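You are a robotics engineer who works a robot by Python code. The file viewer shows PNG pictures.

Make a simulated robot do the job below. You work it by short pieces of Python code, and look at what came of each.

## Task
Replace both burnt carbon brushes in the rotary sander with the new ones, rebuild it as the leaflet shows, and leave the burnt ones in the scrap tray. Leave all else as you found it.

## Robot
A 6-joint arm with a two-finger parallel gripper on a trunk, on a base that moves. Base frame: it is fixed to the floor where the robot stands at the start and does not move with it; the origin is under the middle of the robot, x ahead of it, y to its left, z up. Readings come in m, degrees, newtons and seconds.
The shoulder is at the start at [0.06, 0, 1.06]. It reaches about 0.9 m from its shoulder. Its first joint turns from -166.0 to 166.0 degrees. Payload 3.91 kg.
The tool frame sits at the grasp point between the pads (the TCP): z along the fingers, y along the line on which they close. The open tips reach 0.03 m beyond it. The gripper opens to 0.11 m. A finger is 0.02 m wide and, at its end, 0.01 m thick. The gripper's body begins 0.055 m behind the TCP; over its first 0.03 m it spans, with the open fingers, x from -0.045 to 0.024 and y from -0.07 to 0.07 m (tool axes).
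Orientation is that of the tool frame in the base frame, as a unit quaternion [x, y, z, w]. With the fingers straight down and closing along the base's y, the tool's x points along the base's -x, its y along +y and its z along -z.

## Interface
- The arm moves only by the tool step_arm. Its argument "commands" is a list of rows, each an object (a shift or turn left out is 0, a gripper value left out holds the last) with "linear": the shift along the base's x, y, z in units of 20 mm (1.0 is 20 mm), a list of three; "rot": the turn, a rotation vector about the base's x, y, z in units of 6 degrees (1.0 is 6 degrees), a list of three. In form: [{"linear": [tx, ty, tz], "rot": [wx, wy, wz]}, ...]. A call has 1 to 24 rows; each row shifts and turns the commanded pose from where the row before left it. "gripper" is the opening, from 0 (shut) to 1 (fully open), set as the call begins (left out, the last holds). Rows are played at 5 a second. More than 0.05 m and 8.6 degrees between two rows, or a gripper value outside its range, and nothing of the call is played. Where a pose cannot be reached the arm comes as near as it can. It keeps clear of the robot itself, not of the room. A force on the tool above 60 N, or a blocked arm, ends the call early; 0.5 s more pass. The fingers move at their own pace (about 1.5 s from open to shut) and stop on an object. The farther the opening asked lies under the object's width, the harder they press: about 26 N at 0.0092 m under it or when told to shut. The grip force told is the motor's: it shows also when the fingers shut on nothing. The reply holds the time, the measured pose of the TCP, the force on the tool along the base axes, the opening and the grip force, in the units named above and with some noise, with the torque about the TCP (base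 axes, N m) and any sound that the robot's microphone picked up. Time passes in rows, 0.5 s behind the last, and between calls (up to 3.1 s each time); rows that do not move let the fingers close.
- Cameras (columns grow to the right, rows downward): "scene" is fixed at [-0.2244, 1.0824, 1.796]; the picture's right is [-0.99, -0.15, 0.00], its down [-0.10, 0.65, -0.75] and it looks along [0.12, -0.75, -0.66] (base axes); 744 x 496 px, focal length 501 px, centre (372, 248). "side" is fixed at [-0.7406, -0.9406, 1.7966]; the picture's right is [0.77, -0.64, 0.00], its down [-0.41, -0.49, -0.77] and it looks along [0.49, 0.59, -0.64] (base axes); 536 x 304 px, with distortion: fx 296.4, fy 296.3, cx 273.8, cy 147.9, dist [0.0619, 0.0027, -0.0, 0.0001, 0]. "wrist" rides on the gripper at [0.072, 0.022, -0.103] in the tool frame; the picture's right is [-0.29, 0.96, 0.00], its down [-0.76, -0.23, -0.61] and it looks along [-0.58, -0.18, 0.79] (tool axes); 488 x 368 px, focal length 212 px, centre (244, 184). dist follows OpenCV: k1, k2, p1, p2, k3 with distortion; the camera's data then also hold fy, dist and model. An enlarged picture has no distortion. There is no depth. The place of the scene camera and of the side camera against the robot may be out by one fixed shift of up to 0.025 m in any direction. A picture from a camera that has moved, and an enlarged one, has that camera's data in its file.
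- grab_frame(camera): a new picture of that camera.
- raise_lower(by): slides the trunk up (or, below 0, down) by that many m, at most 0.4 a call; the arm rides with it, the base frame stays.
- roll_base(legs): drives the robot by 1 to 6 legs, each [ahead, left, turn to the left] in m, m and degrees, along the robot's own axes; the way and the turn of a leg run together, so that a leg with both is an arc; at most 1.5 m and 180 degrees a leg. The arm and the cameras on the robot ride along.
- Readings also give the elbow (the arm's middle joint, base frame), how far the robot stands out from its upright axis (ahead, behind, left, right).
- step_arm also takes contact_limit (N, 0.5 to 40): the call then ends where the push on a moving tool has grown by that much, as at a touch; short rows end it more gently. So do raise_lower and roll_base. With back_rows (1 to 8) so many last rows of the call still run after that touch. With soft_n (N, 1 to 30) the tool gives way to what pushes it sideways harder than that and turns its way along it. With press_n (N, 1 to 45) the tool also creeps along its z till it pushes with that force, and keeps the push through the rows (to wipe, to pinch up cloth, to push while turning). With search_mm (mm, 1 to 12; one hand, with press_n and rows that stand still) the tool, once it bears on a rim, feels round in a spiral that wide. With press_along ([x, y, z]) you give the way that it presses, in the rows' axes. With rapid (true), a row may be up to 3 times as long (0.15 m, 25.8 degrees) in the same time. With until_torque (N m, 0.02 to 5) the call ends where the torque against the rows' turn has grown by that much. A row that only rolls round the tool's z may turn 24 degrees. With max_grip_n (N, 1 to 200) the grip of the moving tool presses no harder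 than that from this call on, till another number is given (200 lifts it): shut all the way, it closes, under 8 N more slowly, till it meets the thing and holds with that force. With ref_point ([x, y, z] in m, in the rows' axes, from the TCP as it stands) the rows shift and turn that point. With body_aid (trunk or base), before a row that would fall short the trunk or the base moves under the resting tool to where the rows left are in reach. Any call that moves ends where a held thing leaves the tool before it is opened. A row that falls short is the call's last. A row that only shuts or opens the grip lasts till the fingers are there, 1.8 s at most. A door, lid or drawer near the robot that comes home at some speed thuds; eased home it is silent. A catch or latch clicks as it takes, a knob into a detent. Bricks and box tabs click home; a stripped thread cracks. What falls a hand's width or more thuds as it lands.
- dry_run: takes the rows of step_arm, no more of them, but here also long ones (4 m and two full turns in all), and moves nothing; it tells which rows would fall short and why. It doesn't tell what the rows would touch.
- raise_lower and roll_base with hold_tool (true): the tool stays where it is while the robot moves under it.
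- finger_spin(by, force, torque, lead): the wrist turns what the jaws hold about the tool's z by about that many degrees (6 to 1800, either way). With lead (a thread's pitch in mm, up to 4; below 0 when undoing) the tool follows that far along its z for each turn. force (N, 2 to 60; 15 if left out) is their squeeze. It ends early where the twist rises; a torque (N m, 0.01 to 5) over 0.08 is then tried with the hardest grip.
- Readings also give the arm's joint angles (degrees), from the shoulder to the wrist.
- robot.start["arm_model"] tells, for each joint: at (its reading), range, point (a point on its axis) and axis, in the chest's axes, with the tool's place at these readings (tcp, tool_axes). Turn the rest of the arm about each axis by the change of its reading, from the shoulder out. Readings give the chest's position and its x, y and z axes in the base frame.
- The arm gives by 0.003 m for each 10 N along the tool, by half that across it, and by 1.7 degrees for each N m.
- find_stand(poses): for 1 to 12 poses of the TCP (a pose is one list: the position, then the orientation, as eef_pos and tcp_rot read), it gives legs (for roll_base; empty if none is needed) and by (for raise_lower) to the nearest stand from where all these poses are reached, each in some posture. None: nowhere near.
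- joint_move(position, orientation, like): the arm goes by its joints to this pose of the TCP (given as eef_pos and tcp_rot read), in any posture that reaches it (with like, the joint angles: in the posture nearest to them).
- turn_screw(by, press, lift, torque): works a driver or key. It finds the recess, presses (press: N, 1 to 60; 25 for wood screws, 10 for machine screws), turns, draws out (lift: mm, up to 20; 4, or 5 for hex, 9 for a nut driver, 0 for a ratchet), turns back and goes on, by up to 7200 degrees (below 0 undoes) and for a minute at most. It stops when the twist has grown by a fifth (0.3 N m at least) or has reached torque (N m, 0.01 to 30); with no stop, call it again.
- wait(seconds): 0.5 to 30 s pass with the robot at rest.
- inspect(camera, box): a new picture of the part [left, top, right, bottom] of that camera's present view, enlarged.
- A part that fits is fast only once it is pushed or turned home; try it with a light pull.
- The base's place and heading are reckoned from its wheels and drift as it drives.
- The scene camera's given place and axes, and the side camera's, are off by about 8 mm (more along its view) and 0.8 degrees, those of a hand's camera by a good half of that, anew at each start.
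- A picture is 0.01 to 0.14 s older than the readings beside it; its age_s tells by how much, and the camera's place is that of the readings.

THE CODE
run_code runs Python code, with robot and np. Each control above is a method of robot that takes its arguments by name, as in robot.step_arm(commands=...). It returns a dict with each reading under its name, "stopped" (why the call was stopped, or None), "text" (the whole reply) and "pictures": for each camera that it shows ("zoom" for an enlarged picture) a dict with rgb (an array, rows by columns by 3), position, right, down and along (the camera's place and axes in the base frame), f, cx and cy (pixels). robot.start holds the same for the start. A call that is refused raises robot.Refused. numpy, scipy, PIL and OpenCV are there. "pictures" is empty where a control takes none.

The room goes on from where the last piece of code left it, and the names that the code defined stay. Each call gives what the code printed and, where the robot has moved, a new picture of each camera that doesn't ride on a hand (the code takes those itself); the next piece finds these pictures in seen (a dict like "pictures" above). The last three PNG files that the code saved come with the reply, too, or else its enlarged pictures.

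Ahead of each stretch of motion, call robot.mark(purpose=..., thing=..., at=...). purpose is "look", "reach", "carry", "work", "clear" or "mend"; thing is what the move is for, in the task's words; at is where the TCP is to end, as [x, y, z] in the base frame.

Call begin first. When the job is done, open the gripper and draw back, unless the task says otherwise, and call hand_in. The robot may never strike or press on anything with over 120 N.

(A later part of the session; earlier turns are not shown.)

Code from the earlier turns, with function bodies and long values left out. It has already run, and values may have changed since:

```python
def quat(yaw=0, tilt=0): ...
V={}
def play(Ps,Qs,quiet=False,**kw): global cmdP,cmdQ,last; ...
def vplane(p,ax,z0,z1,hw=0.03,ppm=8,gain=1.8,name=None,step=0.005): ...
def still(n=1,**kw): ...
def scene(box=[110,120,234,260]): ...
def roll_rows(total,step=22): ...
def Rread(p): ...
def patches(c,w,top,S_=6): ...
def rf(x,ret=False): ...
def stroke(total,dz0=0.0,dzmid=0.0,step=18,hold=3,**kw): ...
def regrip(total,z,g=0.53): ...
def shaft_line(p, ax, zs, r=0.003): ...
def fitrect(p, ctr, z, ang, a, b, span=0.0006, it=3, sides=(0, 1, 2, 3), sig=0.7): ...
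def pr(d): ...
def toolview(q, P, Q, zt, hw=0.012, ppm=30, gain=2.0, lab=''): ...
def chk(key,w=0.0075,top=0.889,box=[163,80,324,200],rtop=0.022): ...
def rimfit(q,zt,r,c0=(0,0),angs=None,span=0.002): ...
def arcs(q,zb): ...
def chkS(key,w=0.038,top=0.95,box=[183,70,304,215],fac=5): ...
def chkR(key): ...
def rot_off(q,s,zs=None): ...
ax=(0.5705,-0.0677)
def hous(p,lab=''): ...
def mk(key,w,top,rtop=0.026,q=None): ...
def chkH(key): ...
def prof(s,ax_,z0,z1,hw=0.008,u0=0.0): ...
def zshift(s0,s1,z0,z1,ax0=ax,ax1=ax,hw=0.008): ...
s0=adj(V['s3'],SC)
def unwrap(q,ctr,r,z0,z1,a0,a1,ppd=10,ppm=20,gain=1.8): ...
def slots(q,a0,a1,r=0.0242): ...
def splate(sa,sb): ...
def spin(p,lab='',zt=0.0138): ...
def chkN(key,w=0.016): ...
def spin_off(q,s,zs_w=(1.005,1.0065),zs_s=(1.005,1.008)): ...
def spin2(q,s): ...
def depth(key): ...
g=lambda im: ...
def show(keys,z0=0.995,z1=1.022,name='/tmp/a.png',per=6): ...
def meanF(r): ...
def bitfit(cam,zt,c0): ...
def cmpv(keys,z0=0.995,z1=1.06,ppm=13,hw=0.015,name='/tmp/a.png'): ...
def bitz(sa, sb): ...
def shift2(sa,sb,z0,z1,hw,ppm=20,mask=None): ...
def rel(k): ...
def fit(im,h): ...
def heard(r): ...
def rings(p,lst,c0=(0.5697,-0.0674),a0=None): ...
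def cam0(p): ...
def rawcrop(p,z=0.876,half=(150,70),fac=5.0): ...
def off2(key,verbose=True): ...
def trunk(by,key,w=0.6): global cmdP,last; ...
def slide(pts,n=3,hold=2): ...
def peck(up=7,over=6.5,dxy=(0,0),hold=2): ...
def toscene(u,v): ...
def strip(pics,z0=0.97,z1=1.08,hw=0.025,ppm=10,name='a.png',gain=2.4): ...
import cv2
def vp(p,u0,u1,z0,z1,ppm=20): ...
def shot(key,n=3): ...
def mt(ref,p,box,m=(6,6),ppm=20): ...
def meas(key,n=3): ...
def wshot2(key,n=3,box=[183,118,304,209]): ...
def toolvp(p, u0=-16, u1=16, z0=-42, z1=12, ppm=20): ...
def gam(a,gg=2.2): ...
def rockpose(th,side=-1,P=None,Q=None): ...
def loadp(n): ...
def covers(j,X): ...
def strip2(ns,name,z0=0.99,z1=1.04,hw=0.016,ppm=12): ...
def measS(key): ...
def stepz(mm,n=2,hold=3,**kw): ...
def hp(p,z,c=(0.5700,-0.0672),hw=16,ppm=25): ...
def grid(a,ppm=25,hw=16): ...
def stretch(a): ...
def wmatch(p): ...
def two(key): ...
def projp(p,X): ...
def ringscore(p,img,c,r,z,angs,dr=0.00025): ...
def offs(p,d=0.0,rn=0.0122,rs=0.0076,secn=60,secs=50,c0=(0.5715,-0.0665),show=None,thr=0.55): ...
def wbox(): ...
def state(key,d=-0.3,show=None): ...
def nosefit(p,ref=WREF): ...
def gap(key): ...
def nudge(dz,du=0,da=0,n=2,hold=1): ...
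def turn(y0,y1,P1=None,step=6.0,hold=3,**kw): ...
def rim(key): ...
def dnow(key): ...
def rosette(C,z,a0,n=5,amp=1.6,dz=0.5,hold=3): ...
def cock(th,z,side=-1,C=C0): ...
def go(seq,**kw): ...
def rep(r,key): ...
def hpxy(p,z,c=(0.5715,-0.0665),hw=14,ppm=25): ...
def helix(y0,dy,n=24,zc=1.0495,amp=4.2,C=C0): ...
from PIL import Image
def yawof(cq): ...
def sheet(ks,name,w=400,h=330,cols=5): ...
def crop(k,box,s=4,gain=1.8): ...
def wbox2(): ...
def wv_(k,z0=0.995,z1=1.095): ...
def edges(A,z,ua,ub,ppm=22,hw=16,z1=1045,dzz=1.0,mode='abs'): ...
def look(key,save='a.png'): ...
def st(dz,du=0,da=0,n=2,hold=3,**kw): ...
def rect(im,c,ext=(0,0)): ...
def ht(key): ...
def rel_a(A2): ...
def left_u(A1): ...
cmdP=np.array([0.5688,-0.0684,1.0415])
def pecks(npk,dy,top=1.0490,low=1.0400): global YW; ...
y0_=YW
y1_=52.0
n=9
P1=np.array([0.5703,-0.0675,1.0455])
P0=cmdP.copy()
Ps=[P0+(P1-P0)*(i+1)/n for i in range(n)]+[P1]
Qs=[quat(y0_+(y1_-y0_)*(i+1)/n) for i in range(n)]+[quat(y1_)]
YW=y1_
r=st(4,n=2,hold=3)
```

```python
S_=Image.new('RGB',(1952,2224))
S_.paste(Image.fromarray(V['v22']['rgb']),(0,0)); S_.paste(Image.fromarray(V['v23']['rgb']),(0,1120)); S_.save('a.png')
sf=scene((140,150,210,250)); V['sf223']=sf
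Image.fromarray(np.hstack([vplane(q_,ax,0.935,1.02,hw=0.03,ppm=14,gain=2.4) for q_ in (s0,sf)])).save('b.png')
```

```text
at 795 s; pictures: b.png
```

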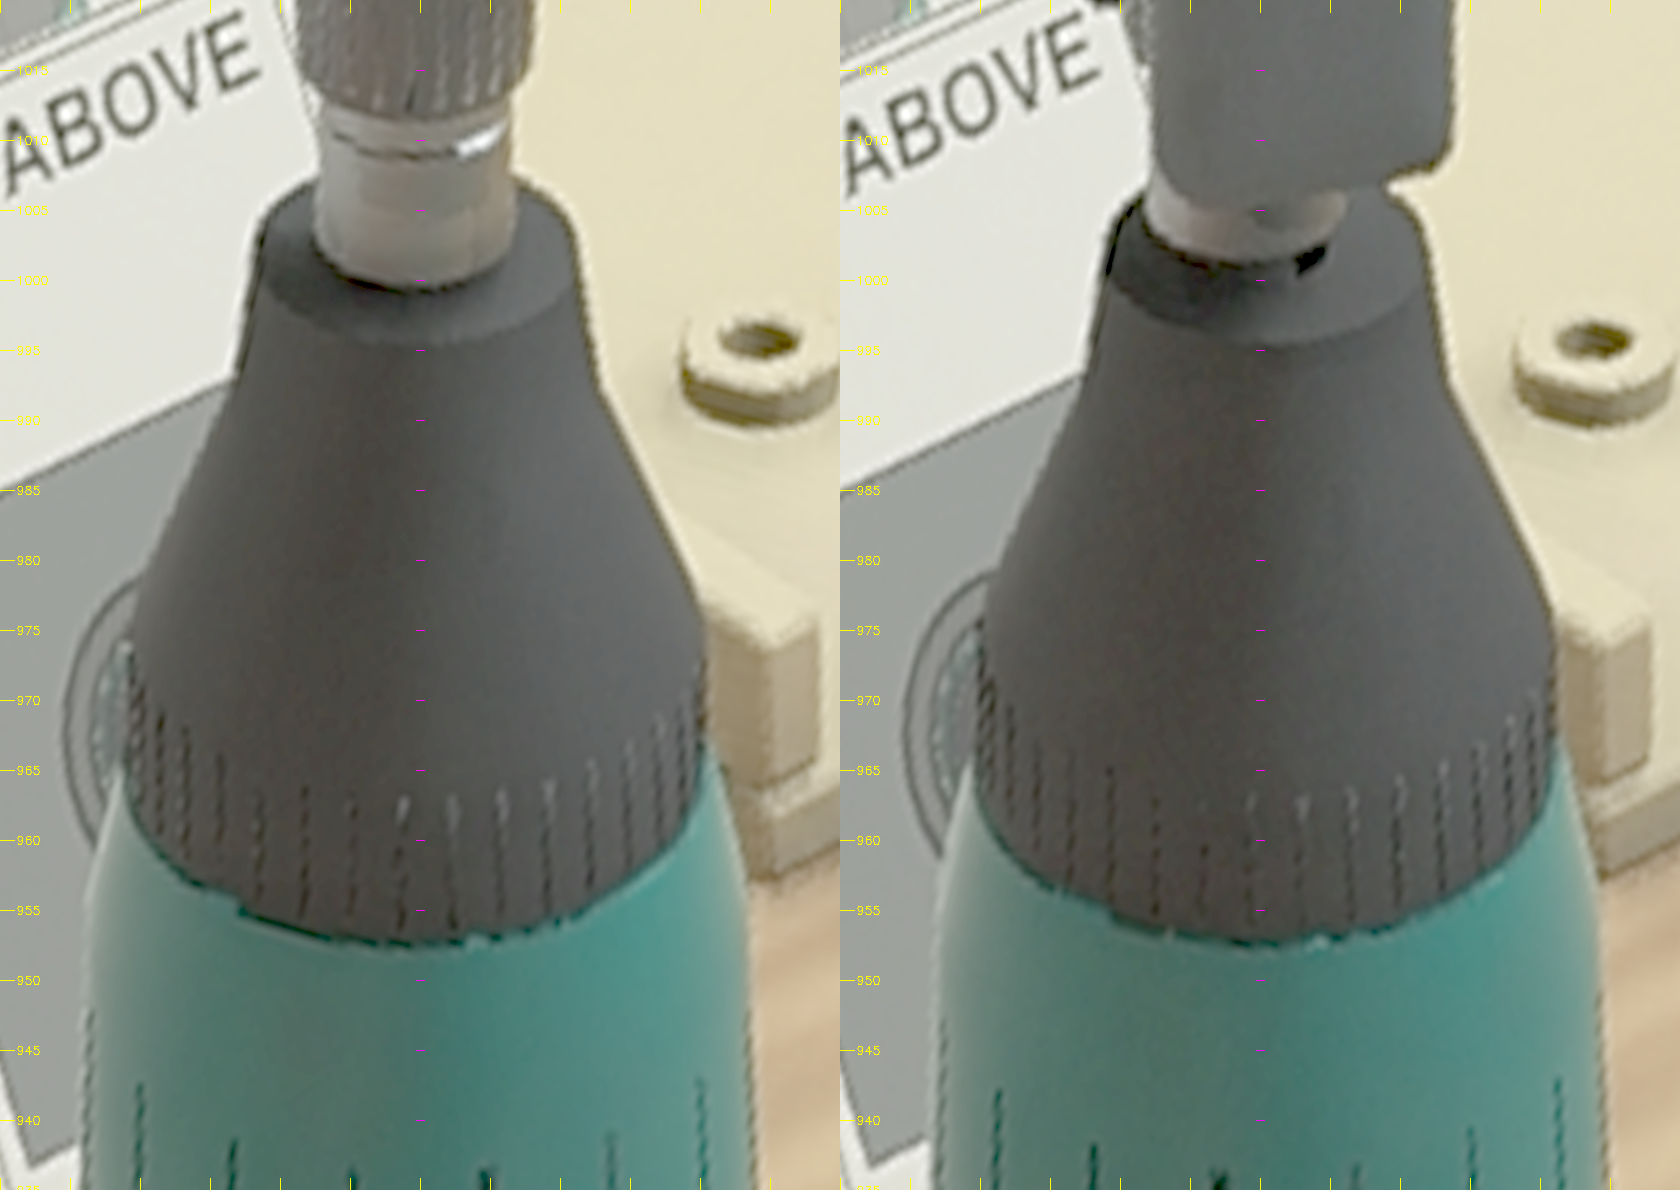

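View /workdir/runs/start0/a.png

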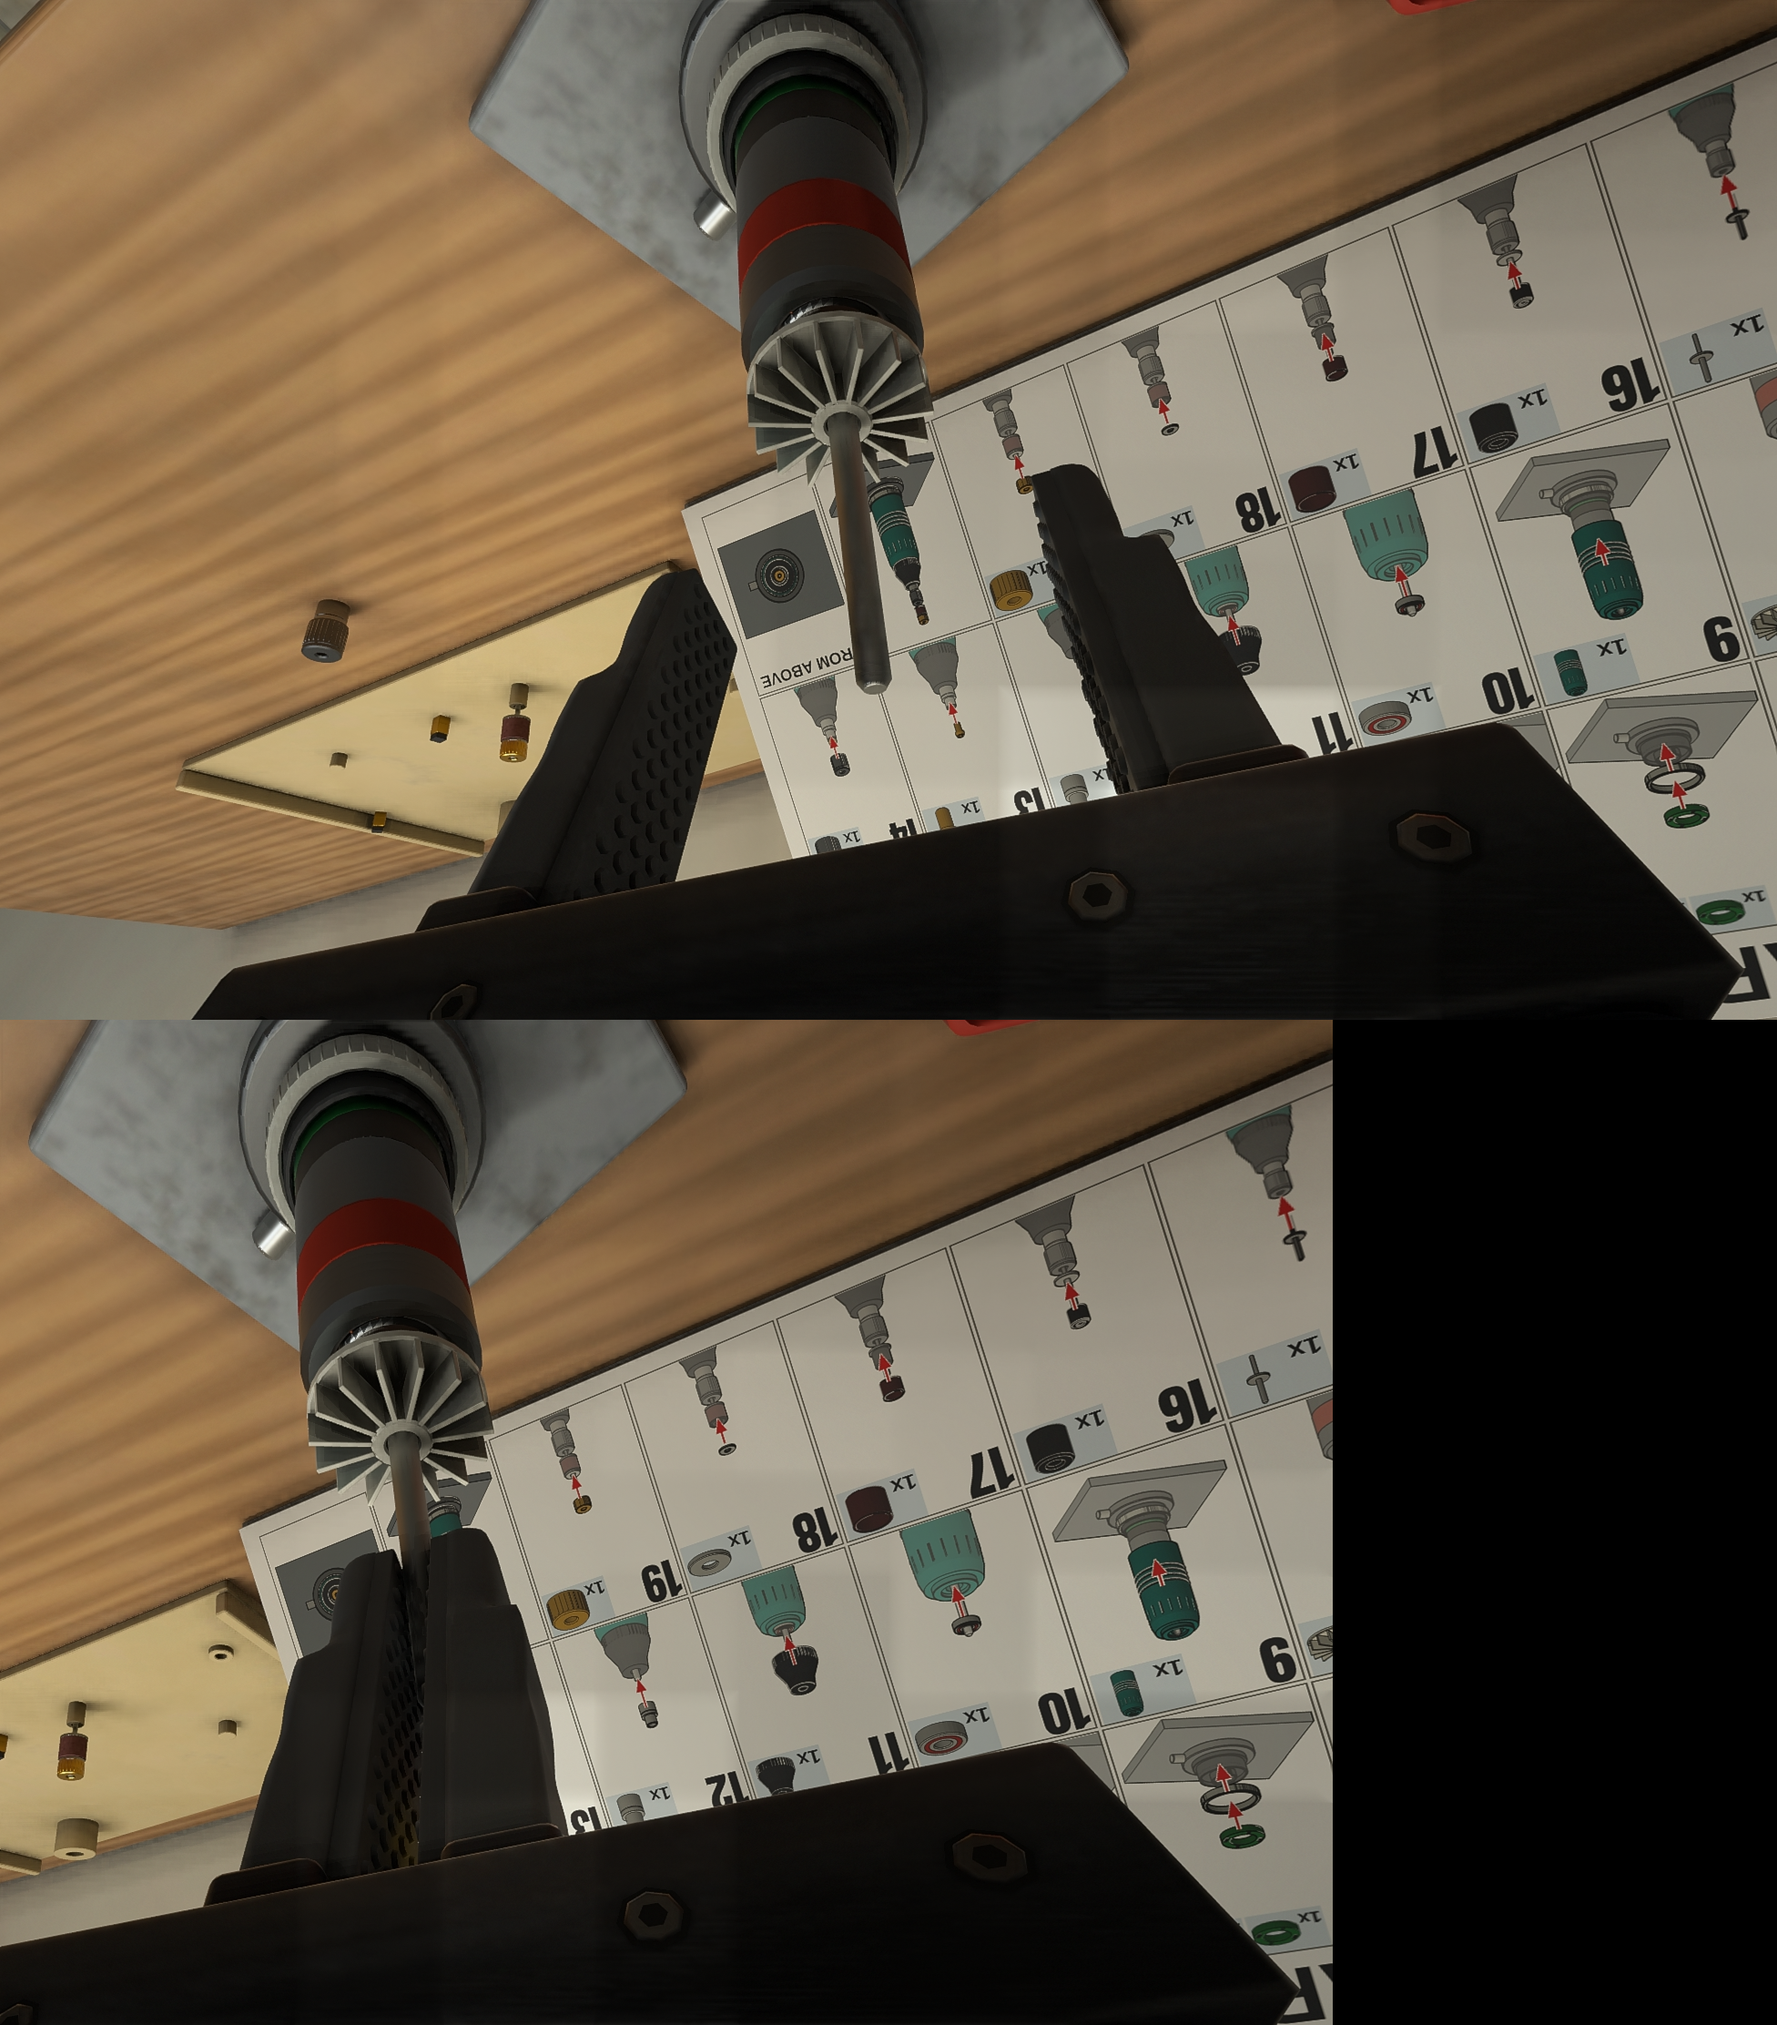

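```python
im=V['v23']['rgb']
k_=1952/1794.
def dp(x,y): return [x*k_,y*k_-1120]
# panel 11 and 12 share the grid: use corners of panel 12 (tl,tr,br,bl as the leaflet reads)
Image.fromarray(im[630:940,590:860]).resize((270*5,310*5),Image.LANCZOS).save('a.png')
p=robot.grab_frame(camera='wrist')['pictures']['wrist']; Image.fromarray(p['rgb']).resize((976,736)).save('b.png')
```

```text
at 795 s; pictures: a.png, b.png
```

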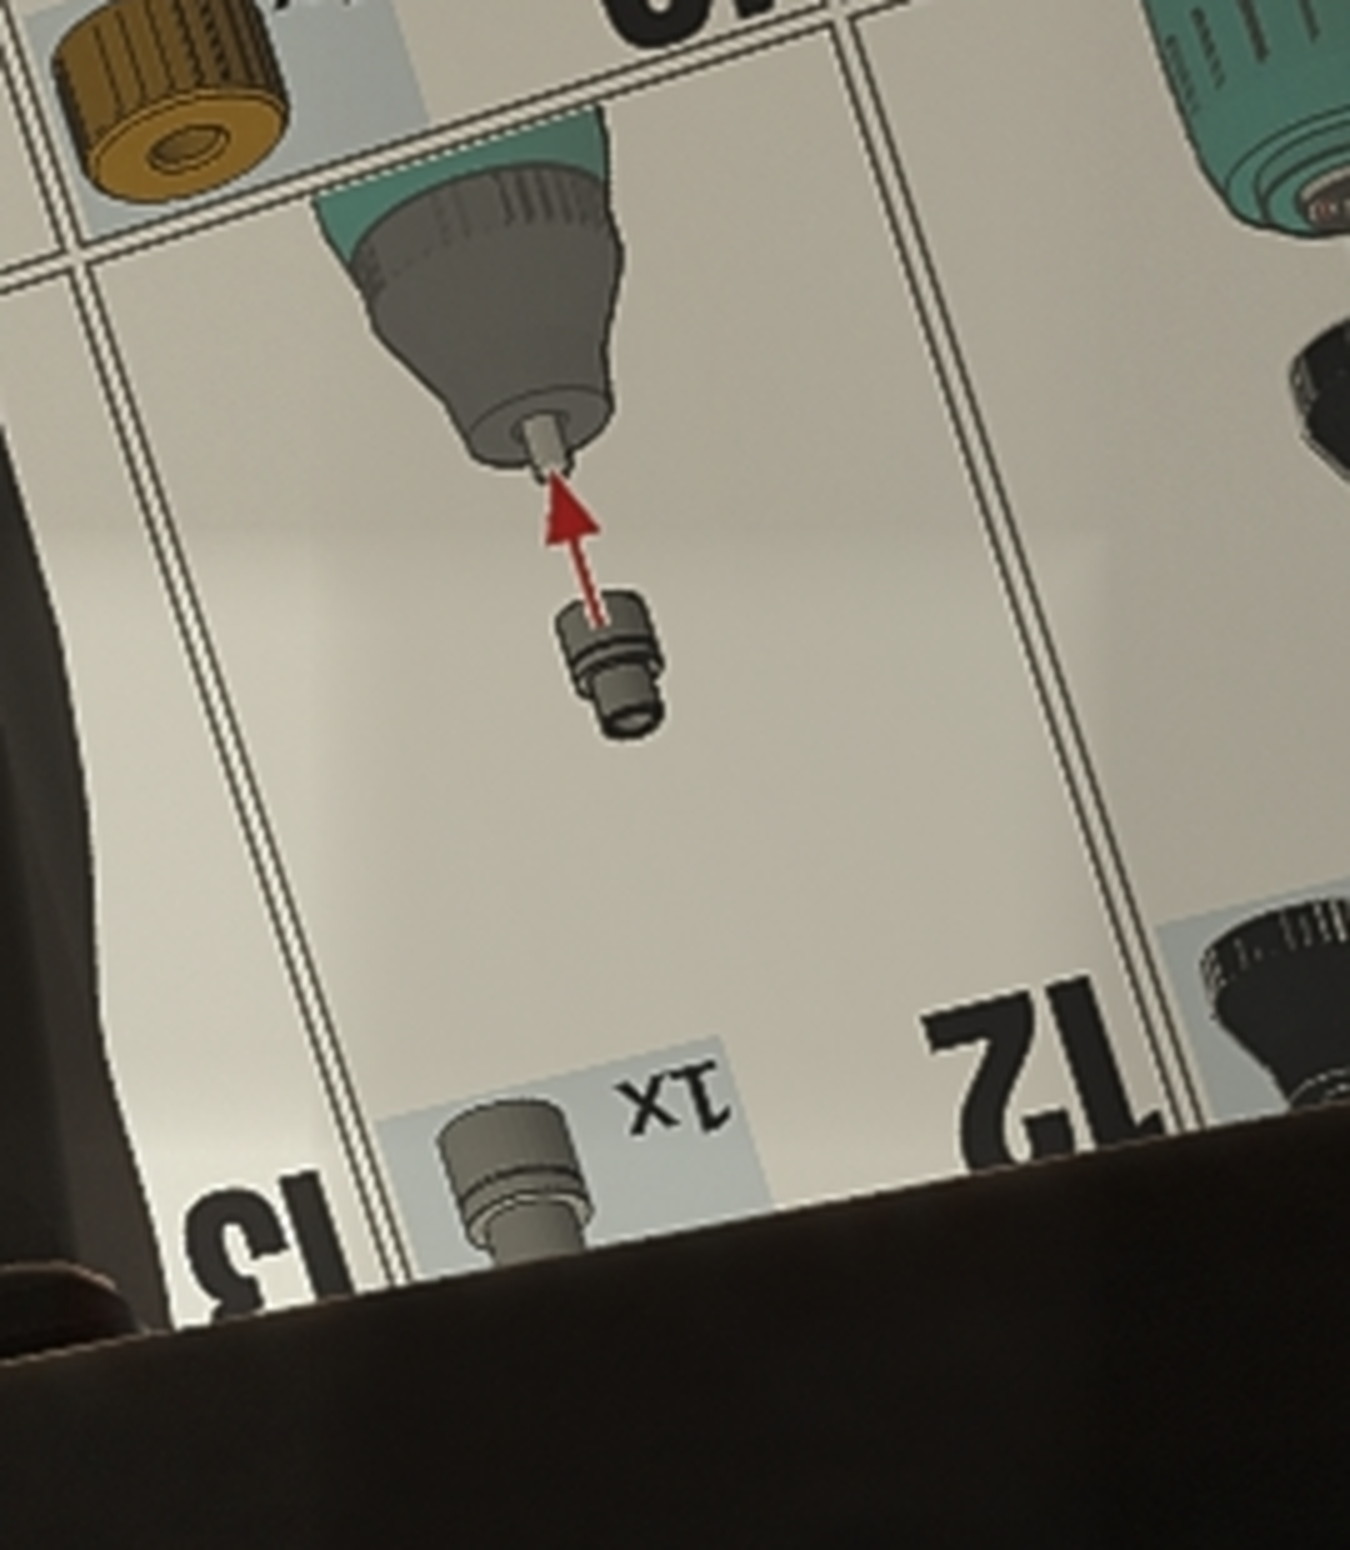

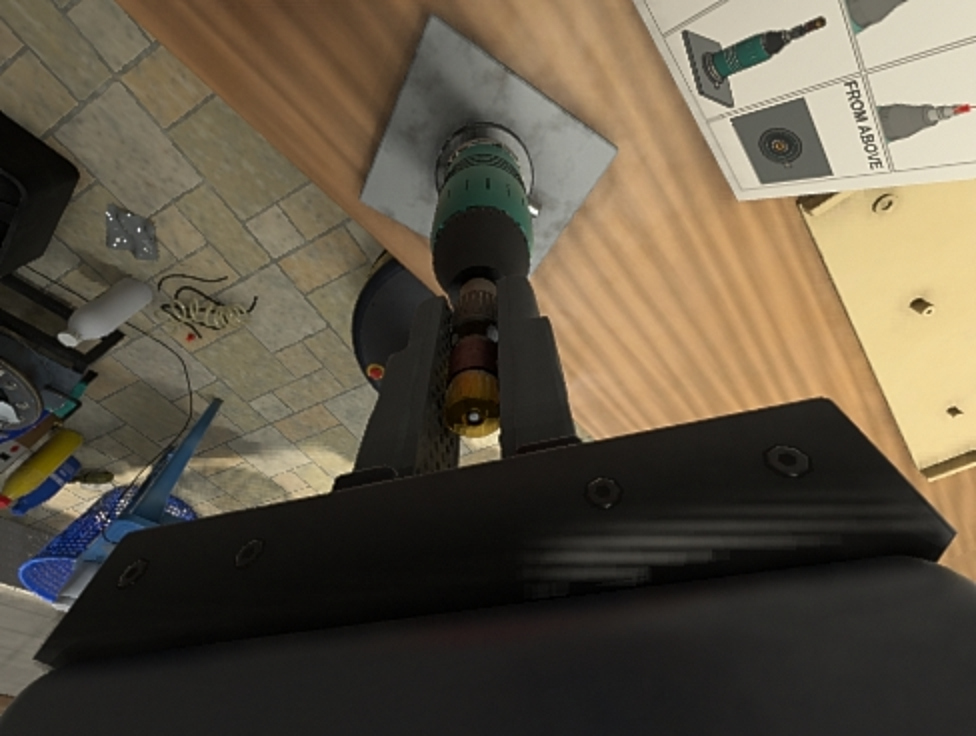

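View /workdir/runs/start0/a.png

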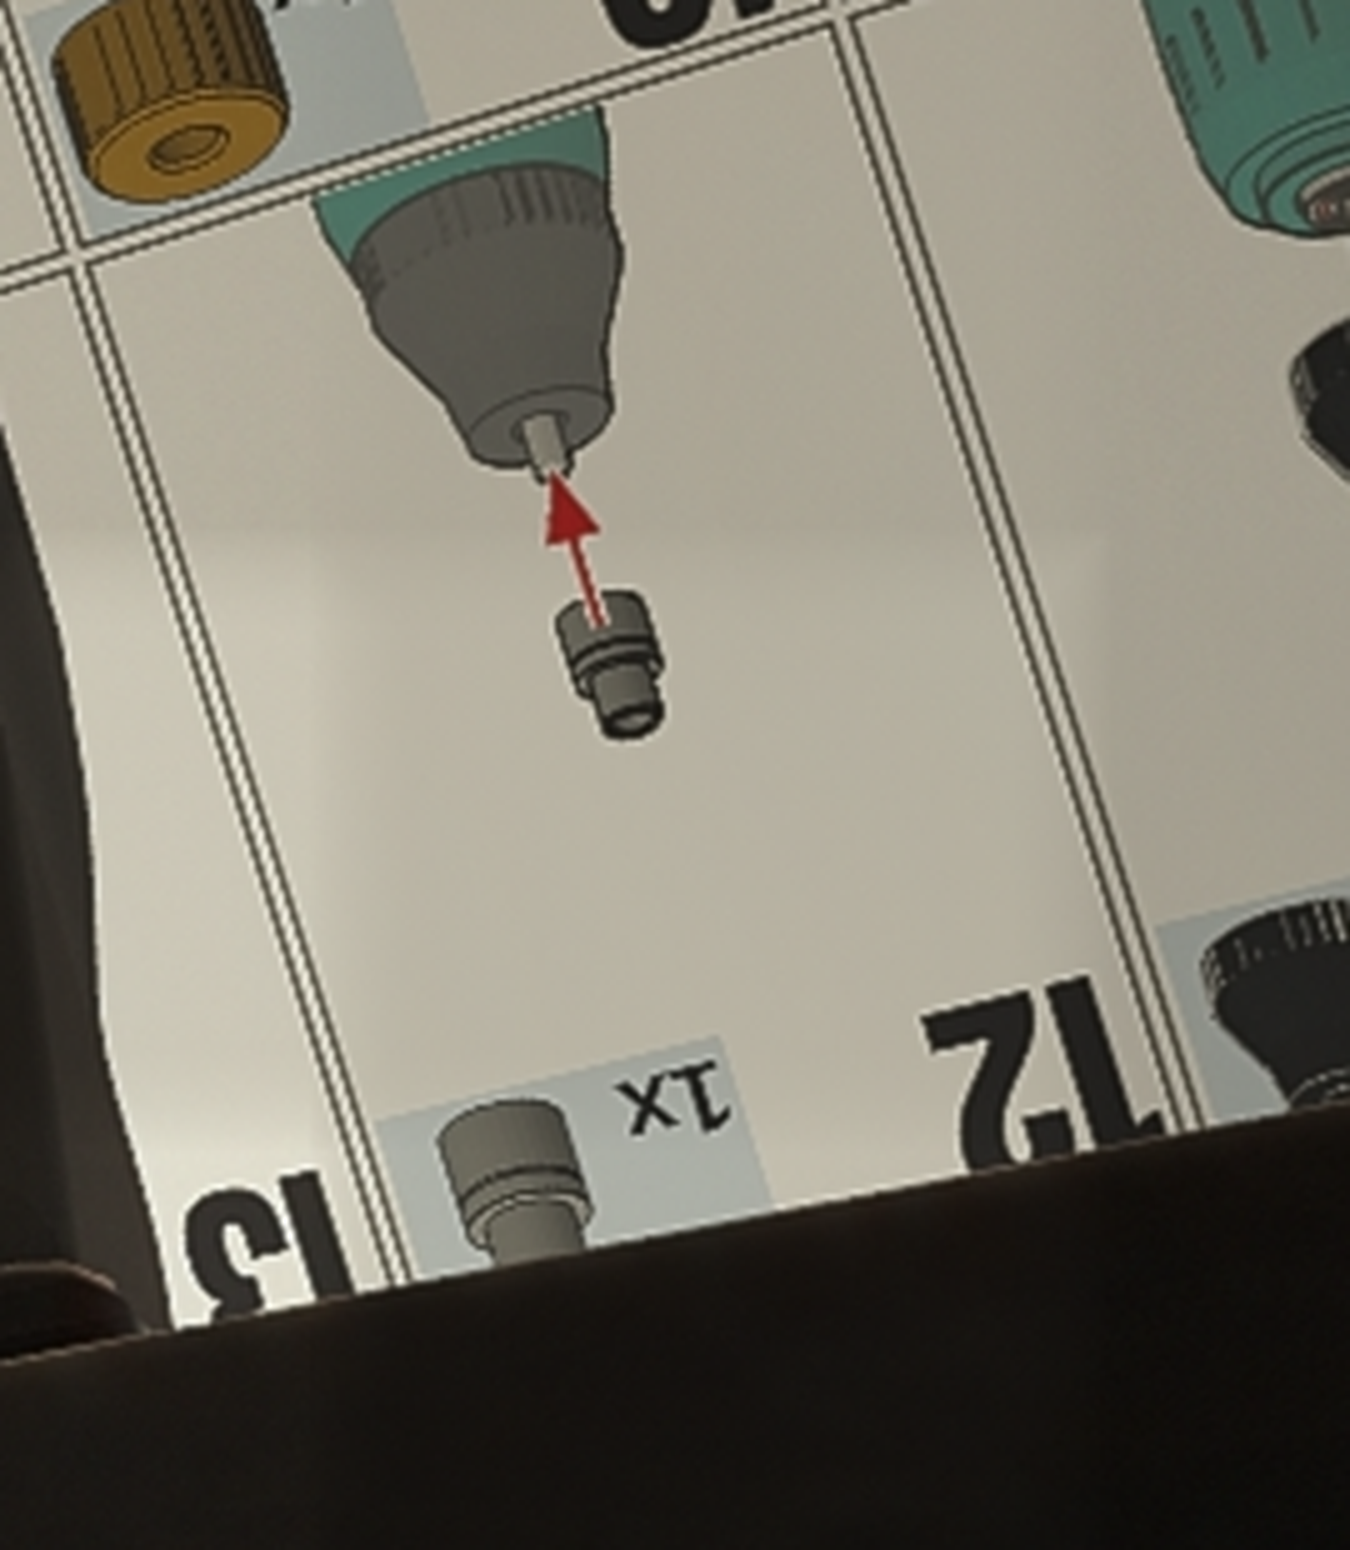

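```python
im=V['v23']['rgb']
Image.fromarray(im[330:720,520:1080]).resize((560*3,390*3),Image.LANCZOS).save('a.png')
```

```text
at 795 s; pictures: a.png
```

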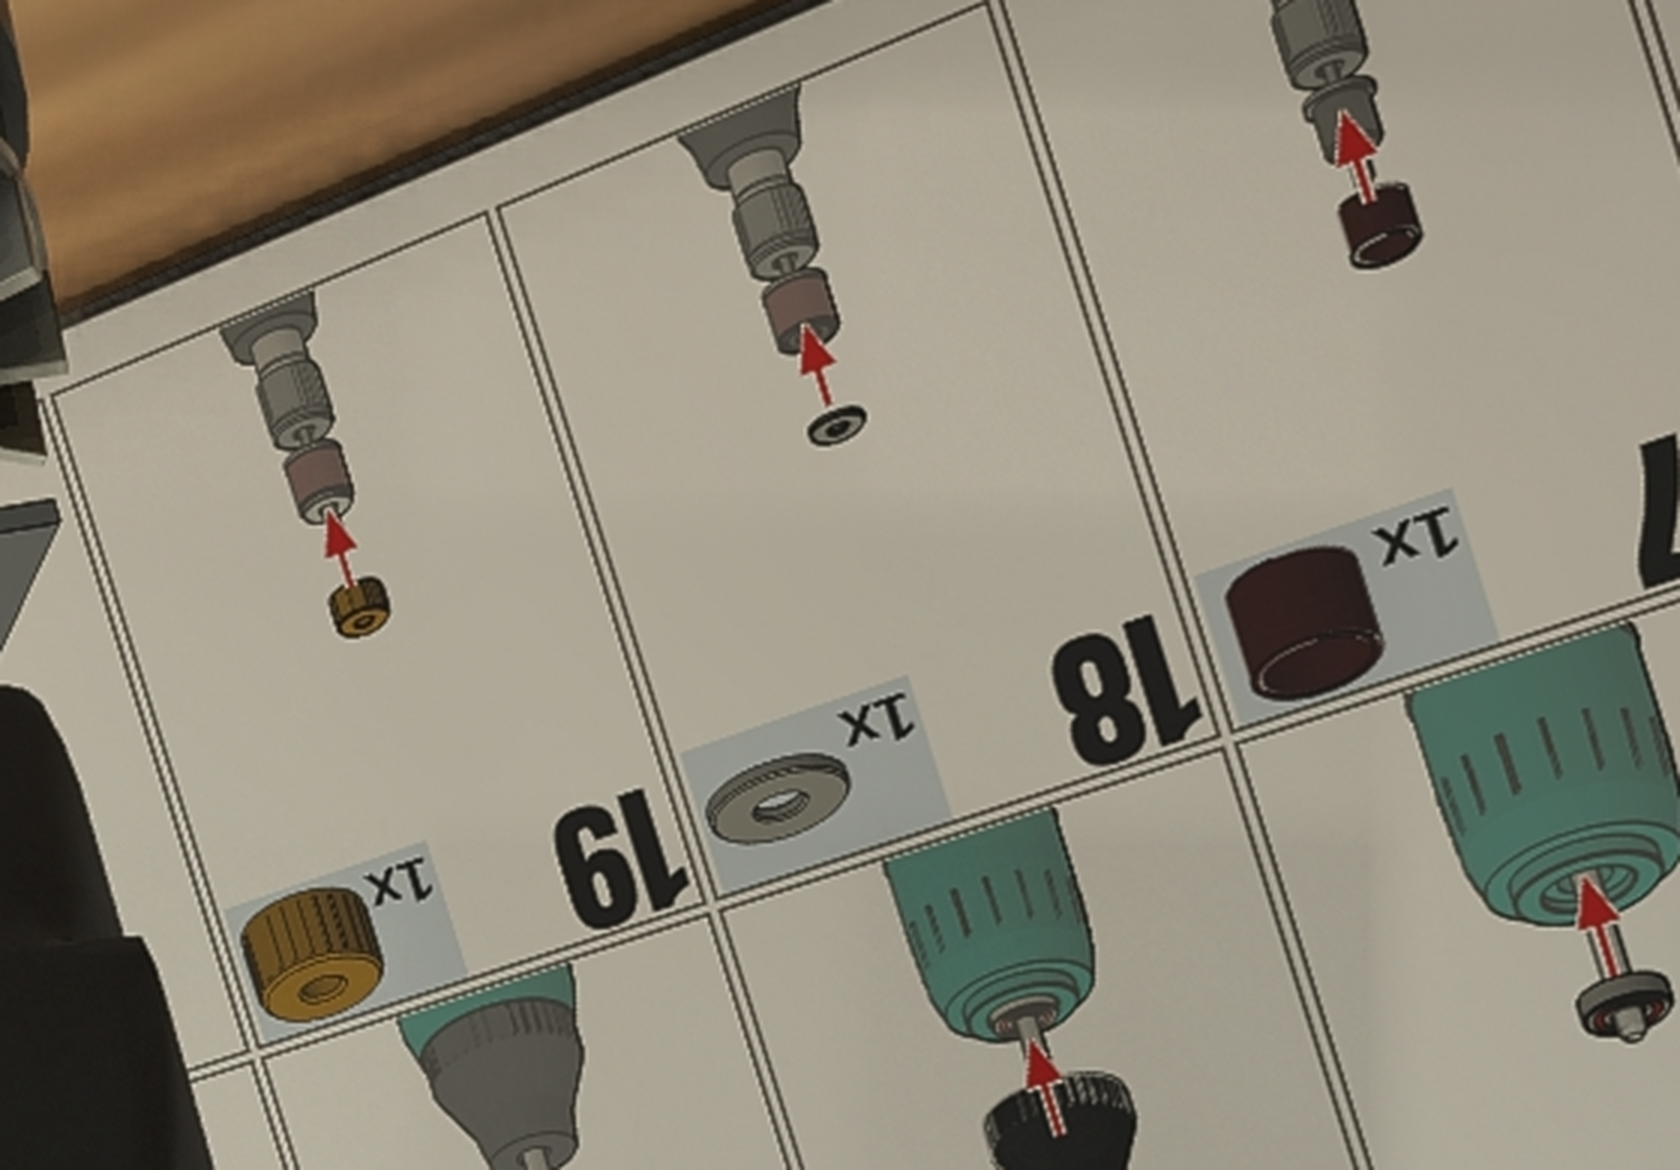

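View /workdir/runs/start0/a.png

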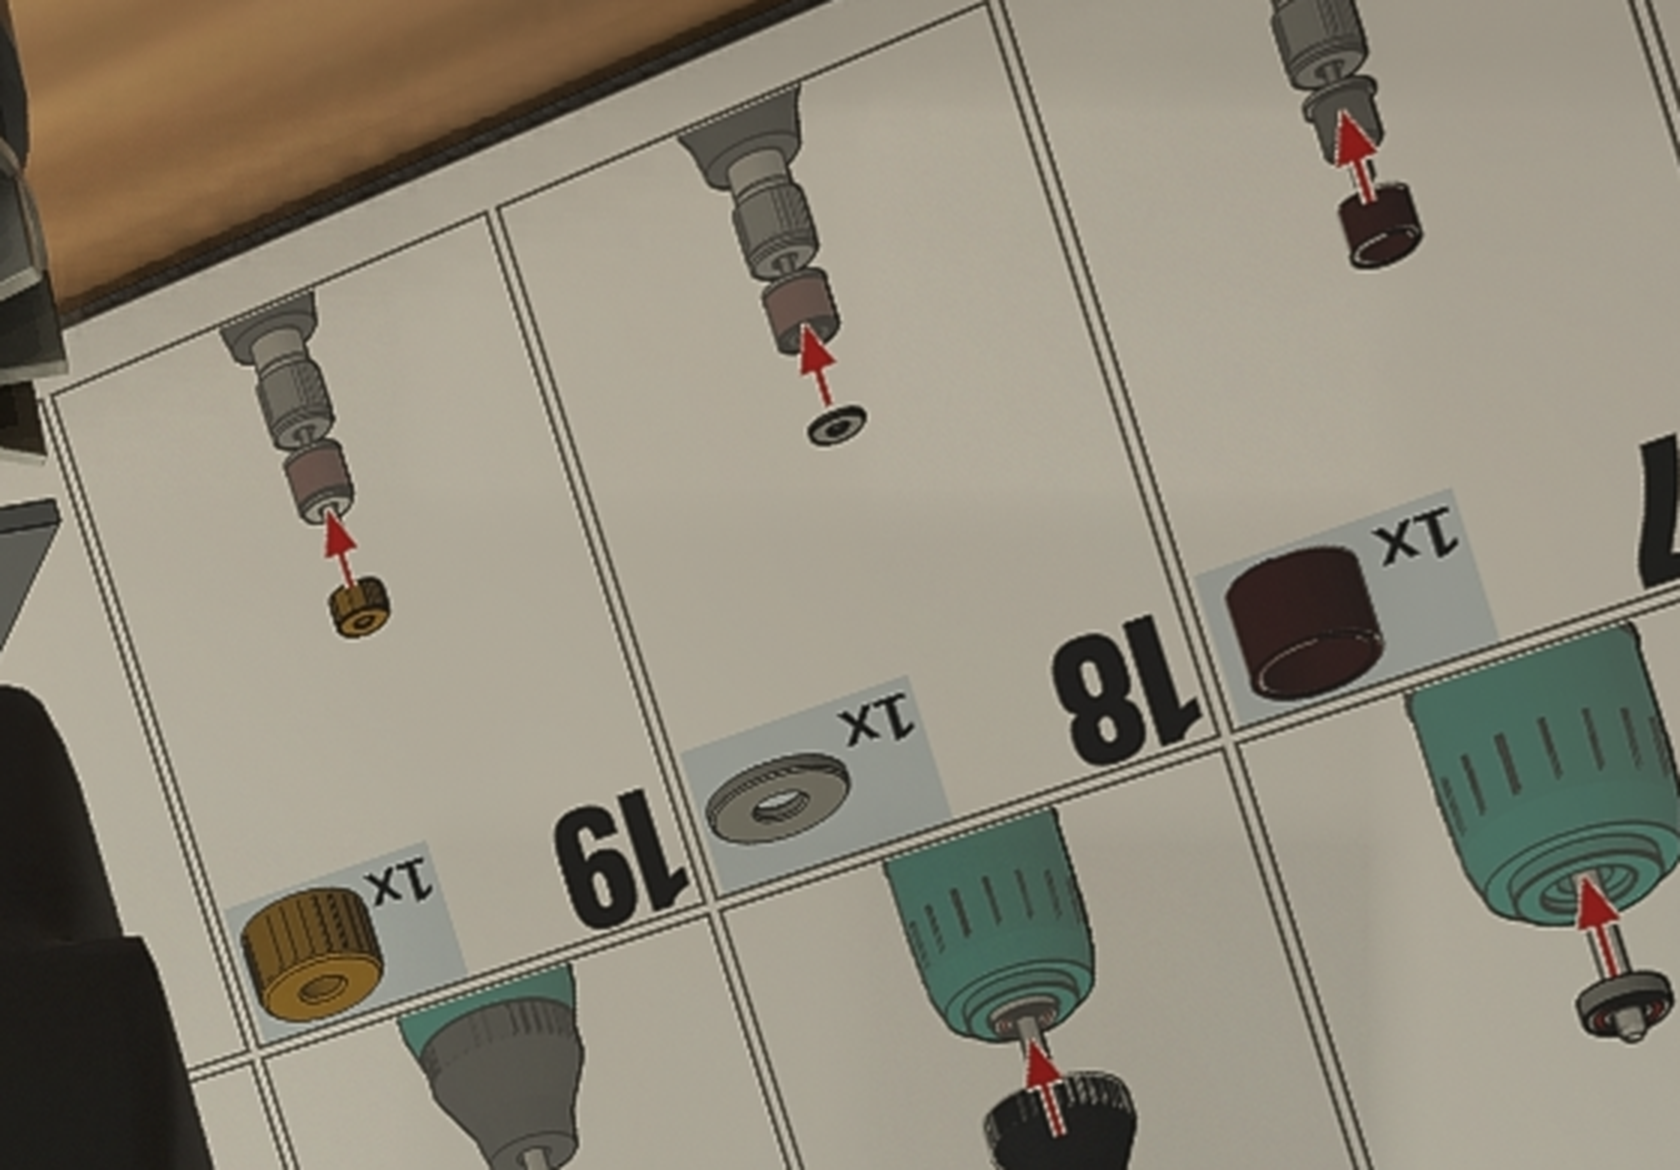

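```python
p=V['v23']; im=p['rgb']
c=np.array([[1220,735],[259,1046],[52,397],[986,3]])/3.+[520,330]-0.33
K=np.array([[p['f'],0,p['cx']],[0,p['f'],p['cy']],[0,0,1]])
H1=cv2.getPerspectiveTransform(np.float32([[0,0],[1,0],[1,1],[0,1]]),np.float32(c)); M_=np.linalg.inv(K)@H1
asp=np.linalg.norm(M_[:,1])/np.linalg.norm(M_[:,0]); print('aspect',asp,'angle',np.degrees(np.arccos(M_[:,0]@M_[:,1]/np.linalg.norm(M_[:,0])/np.linalg.norm(M_[:,1]))))
Wd=3600
S2=np.array([[1/Wd,0,0.62],[0,1/(Wd*asp),-0.56],[0,0,1]])
dr=cv2.warpPerspective(im,H1@S2,(1000,1500),flags=cv2.INTER_LANCZOS4|cv2.WARP_INVERSE_MAP)
Image.fromarray(np.clip(255*(dr/255.)**0.7*1.1,0,255).astype(np.uint8)).save('a.png')
Image.fromarray(vplane(V['s214'],ax,0.945,1.02,hw=0.025,ppm=15,gain=2.4)).save('b.png')
```

```text
aspect 0.7582397475410644 angle 89.81027205980838
at 795 s; pictures: a.png, b.png
```

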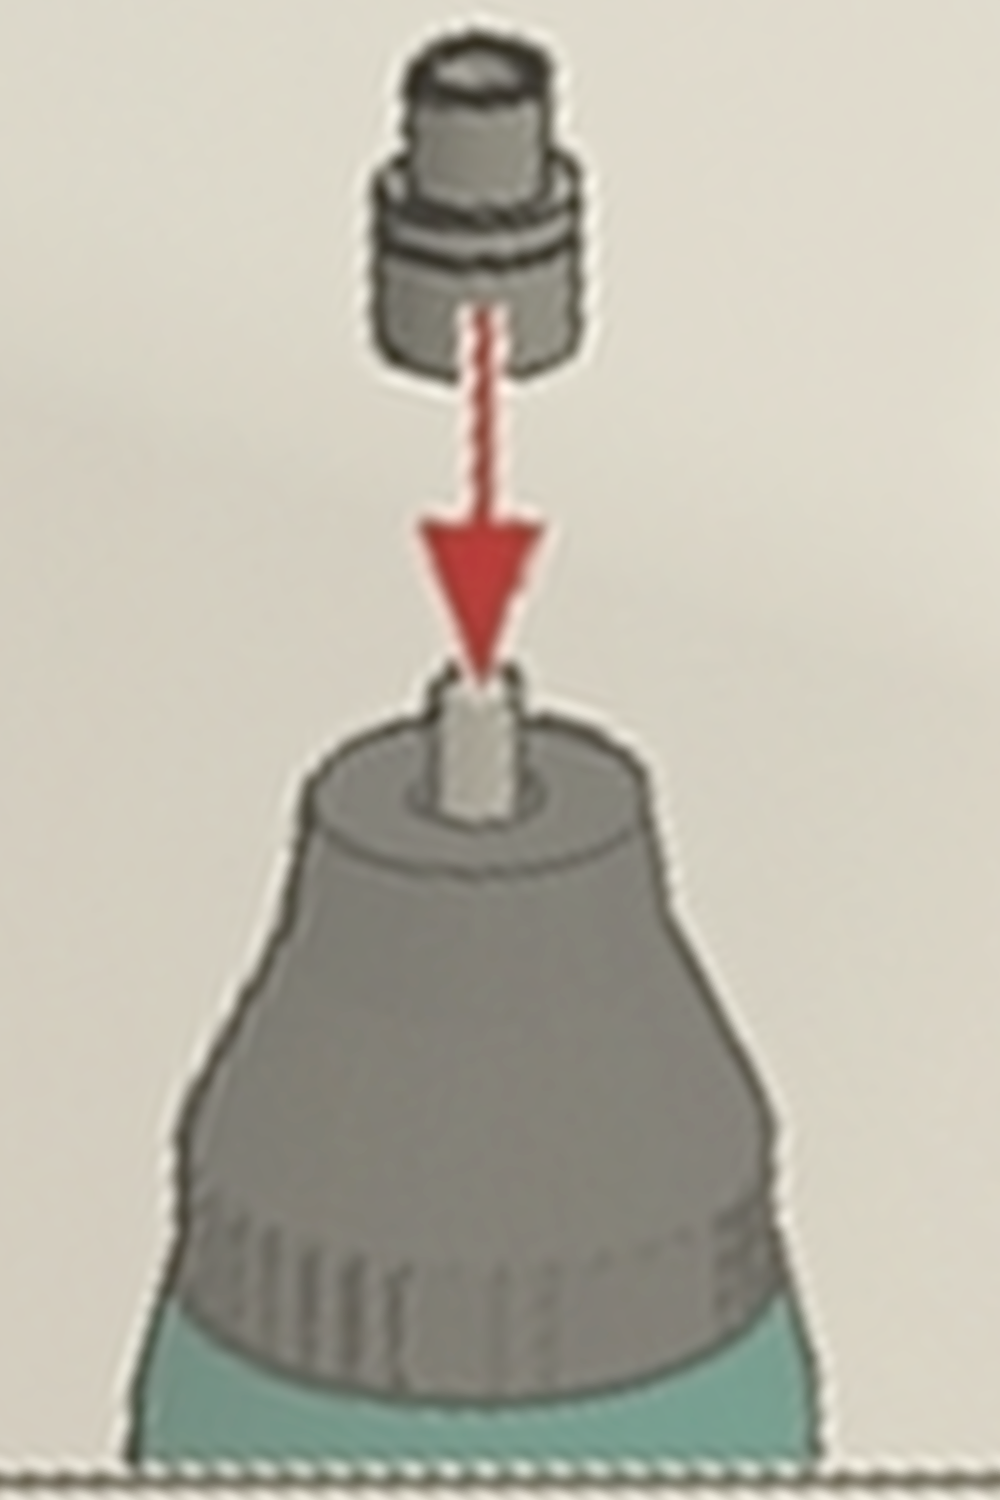

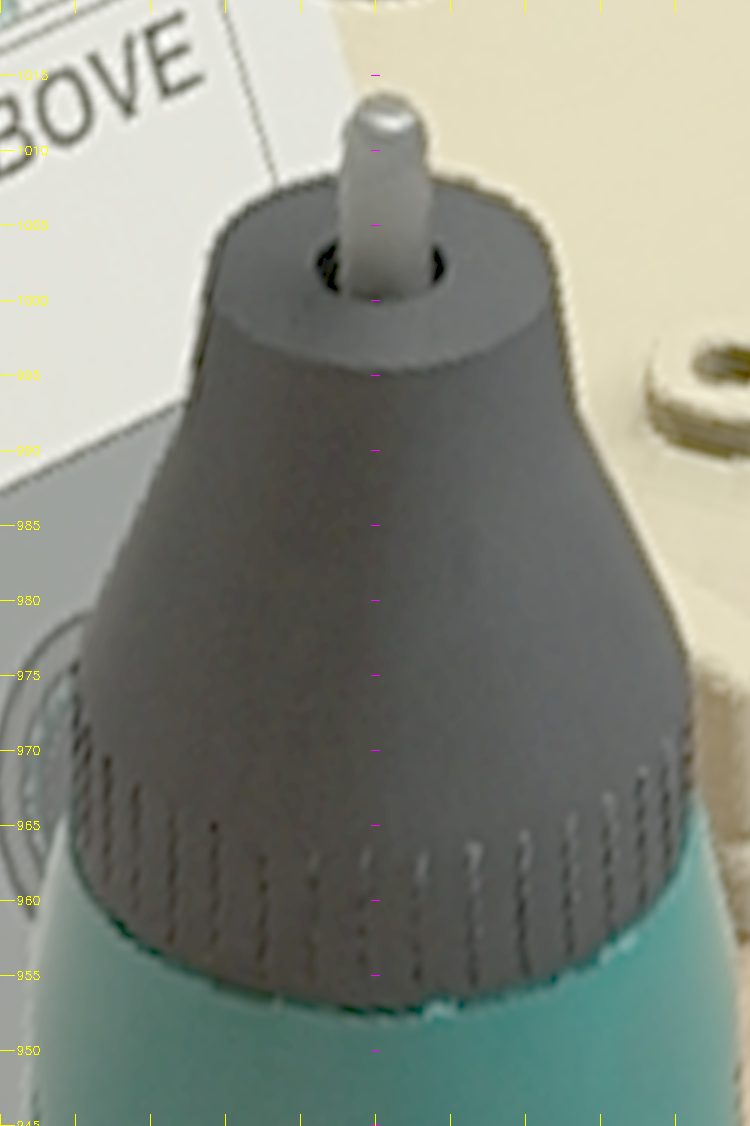

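```python
def panel(x0,y0,w=700,h=1300,img=None):
    S2=np.array([[1/Wd,0,x0],[0,1/(Wd*asp),y0],[0,0,1]])
    d=cv2.warpPerspective(V['v23']['rgb'],H1@S2,(w,h),flags=cv2.INTER_LANCZOS4|cv2.WARP_INVERSE_MAP)
    return np.clip(255*(d/255.)**0.7*1.1,0,255).astype(np.uint8)
Image.fromarray(np.hstack([panel(0.15-0.503*2,0.53),panel(0.15-0.503,0.53),panel(0.15,0.53)])).save('a.png')
Image.fromarray(np.hstack([vplane(q_,ax,0.985,1.06,hw=0.02,ppm=15,gain=2.4) for q_ in (s0,V['s8'])])).save('b.png')
```

```text
at 795 s; pictures: b.png
```

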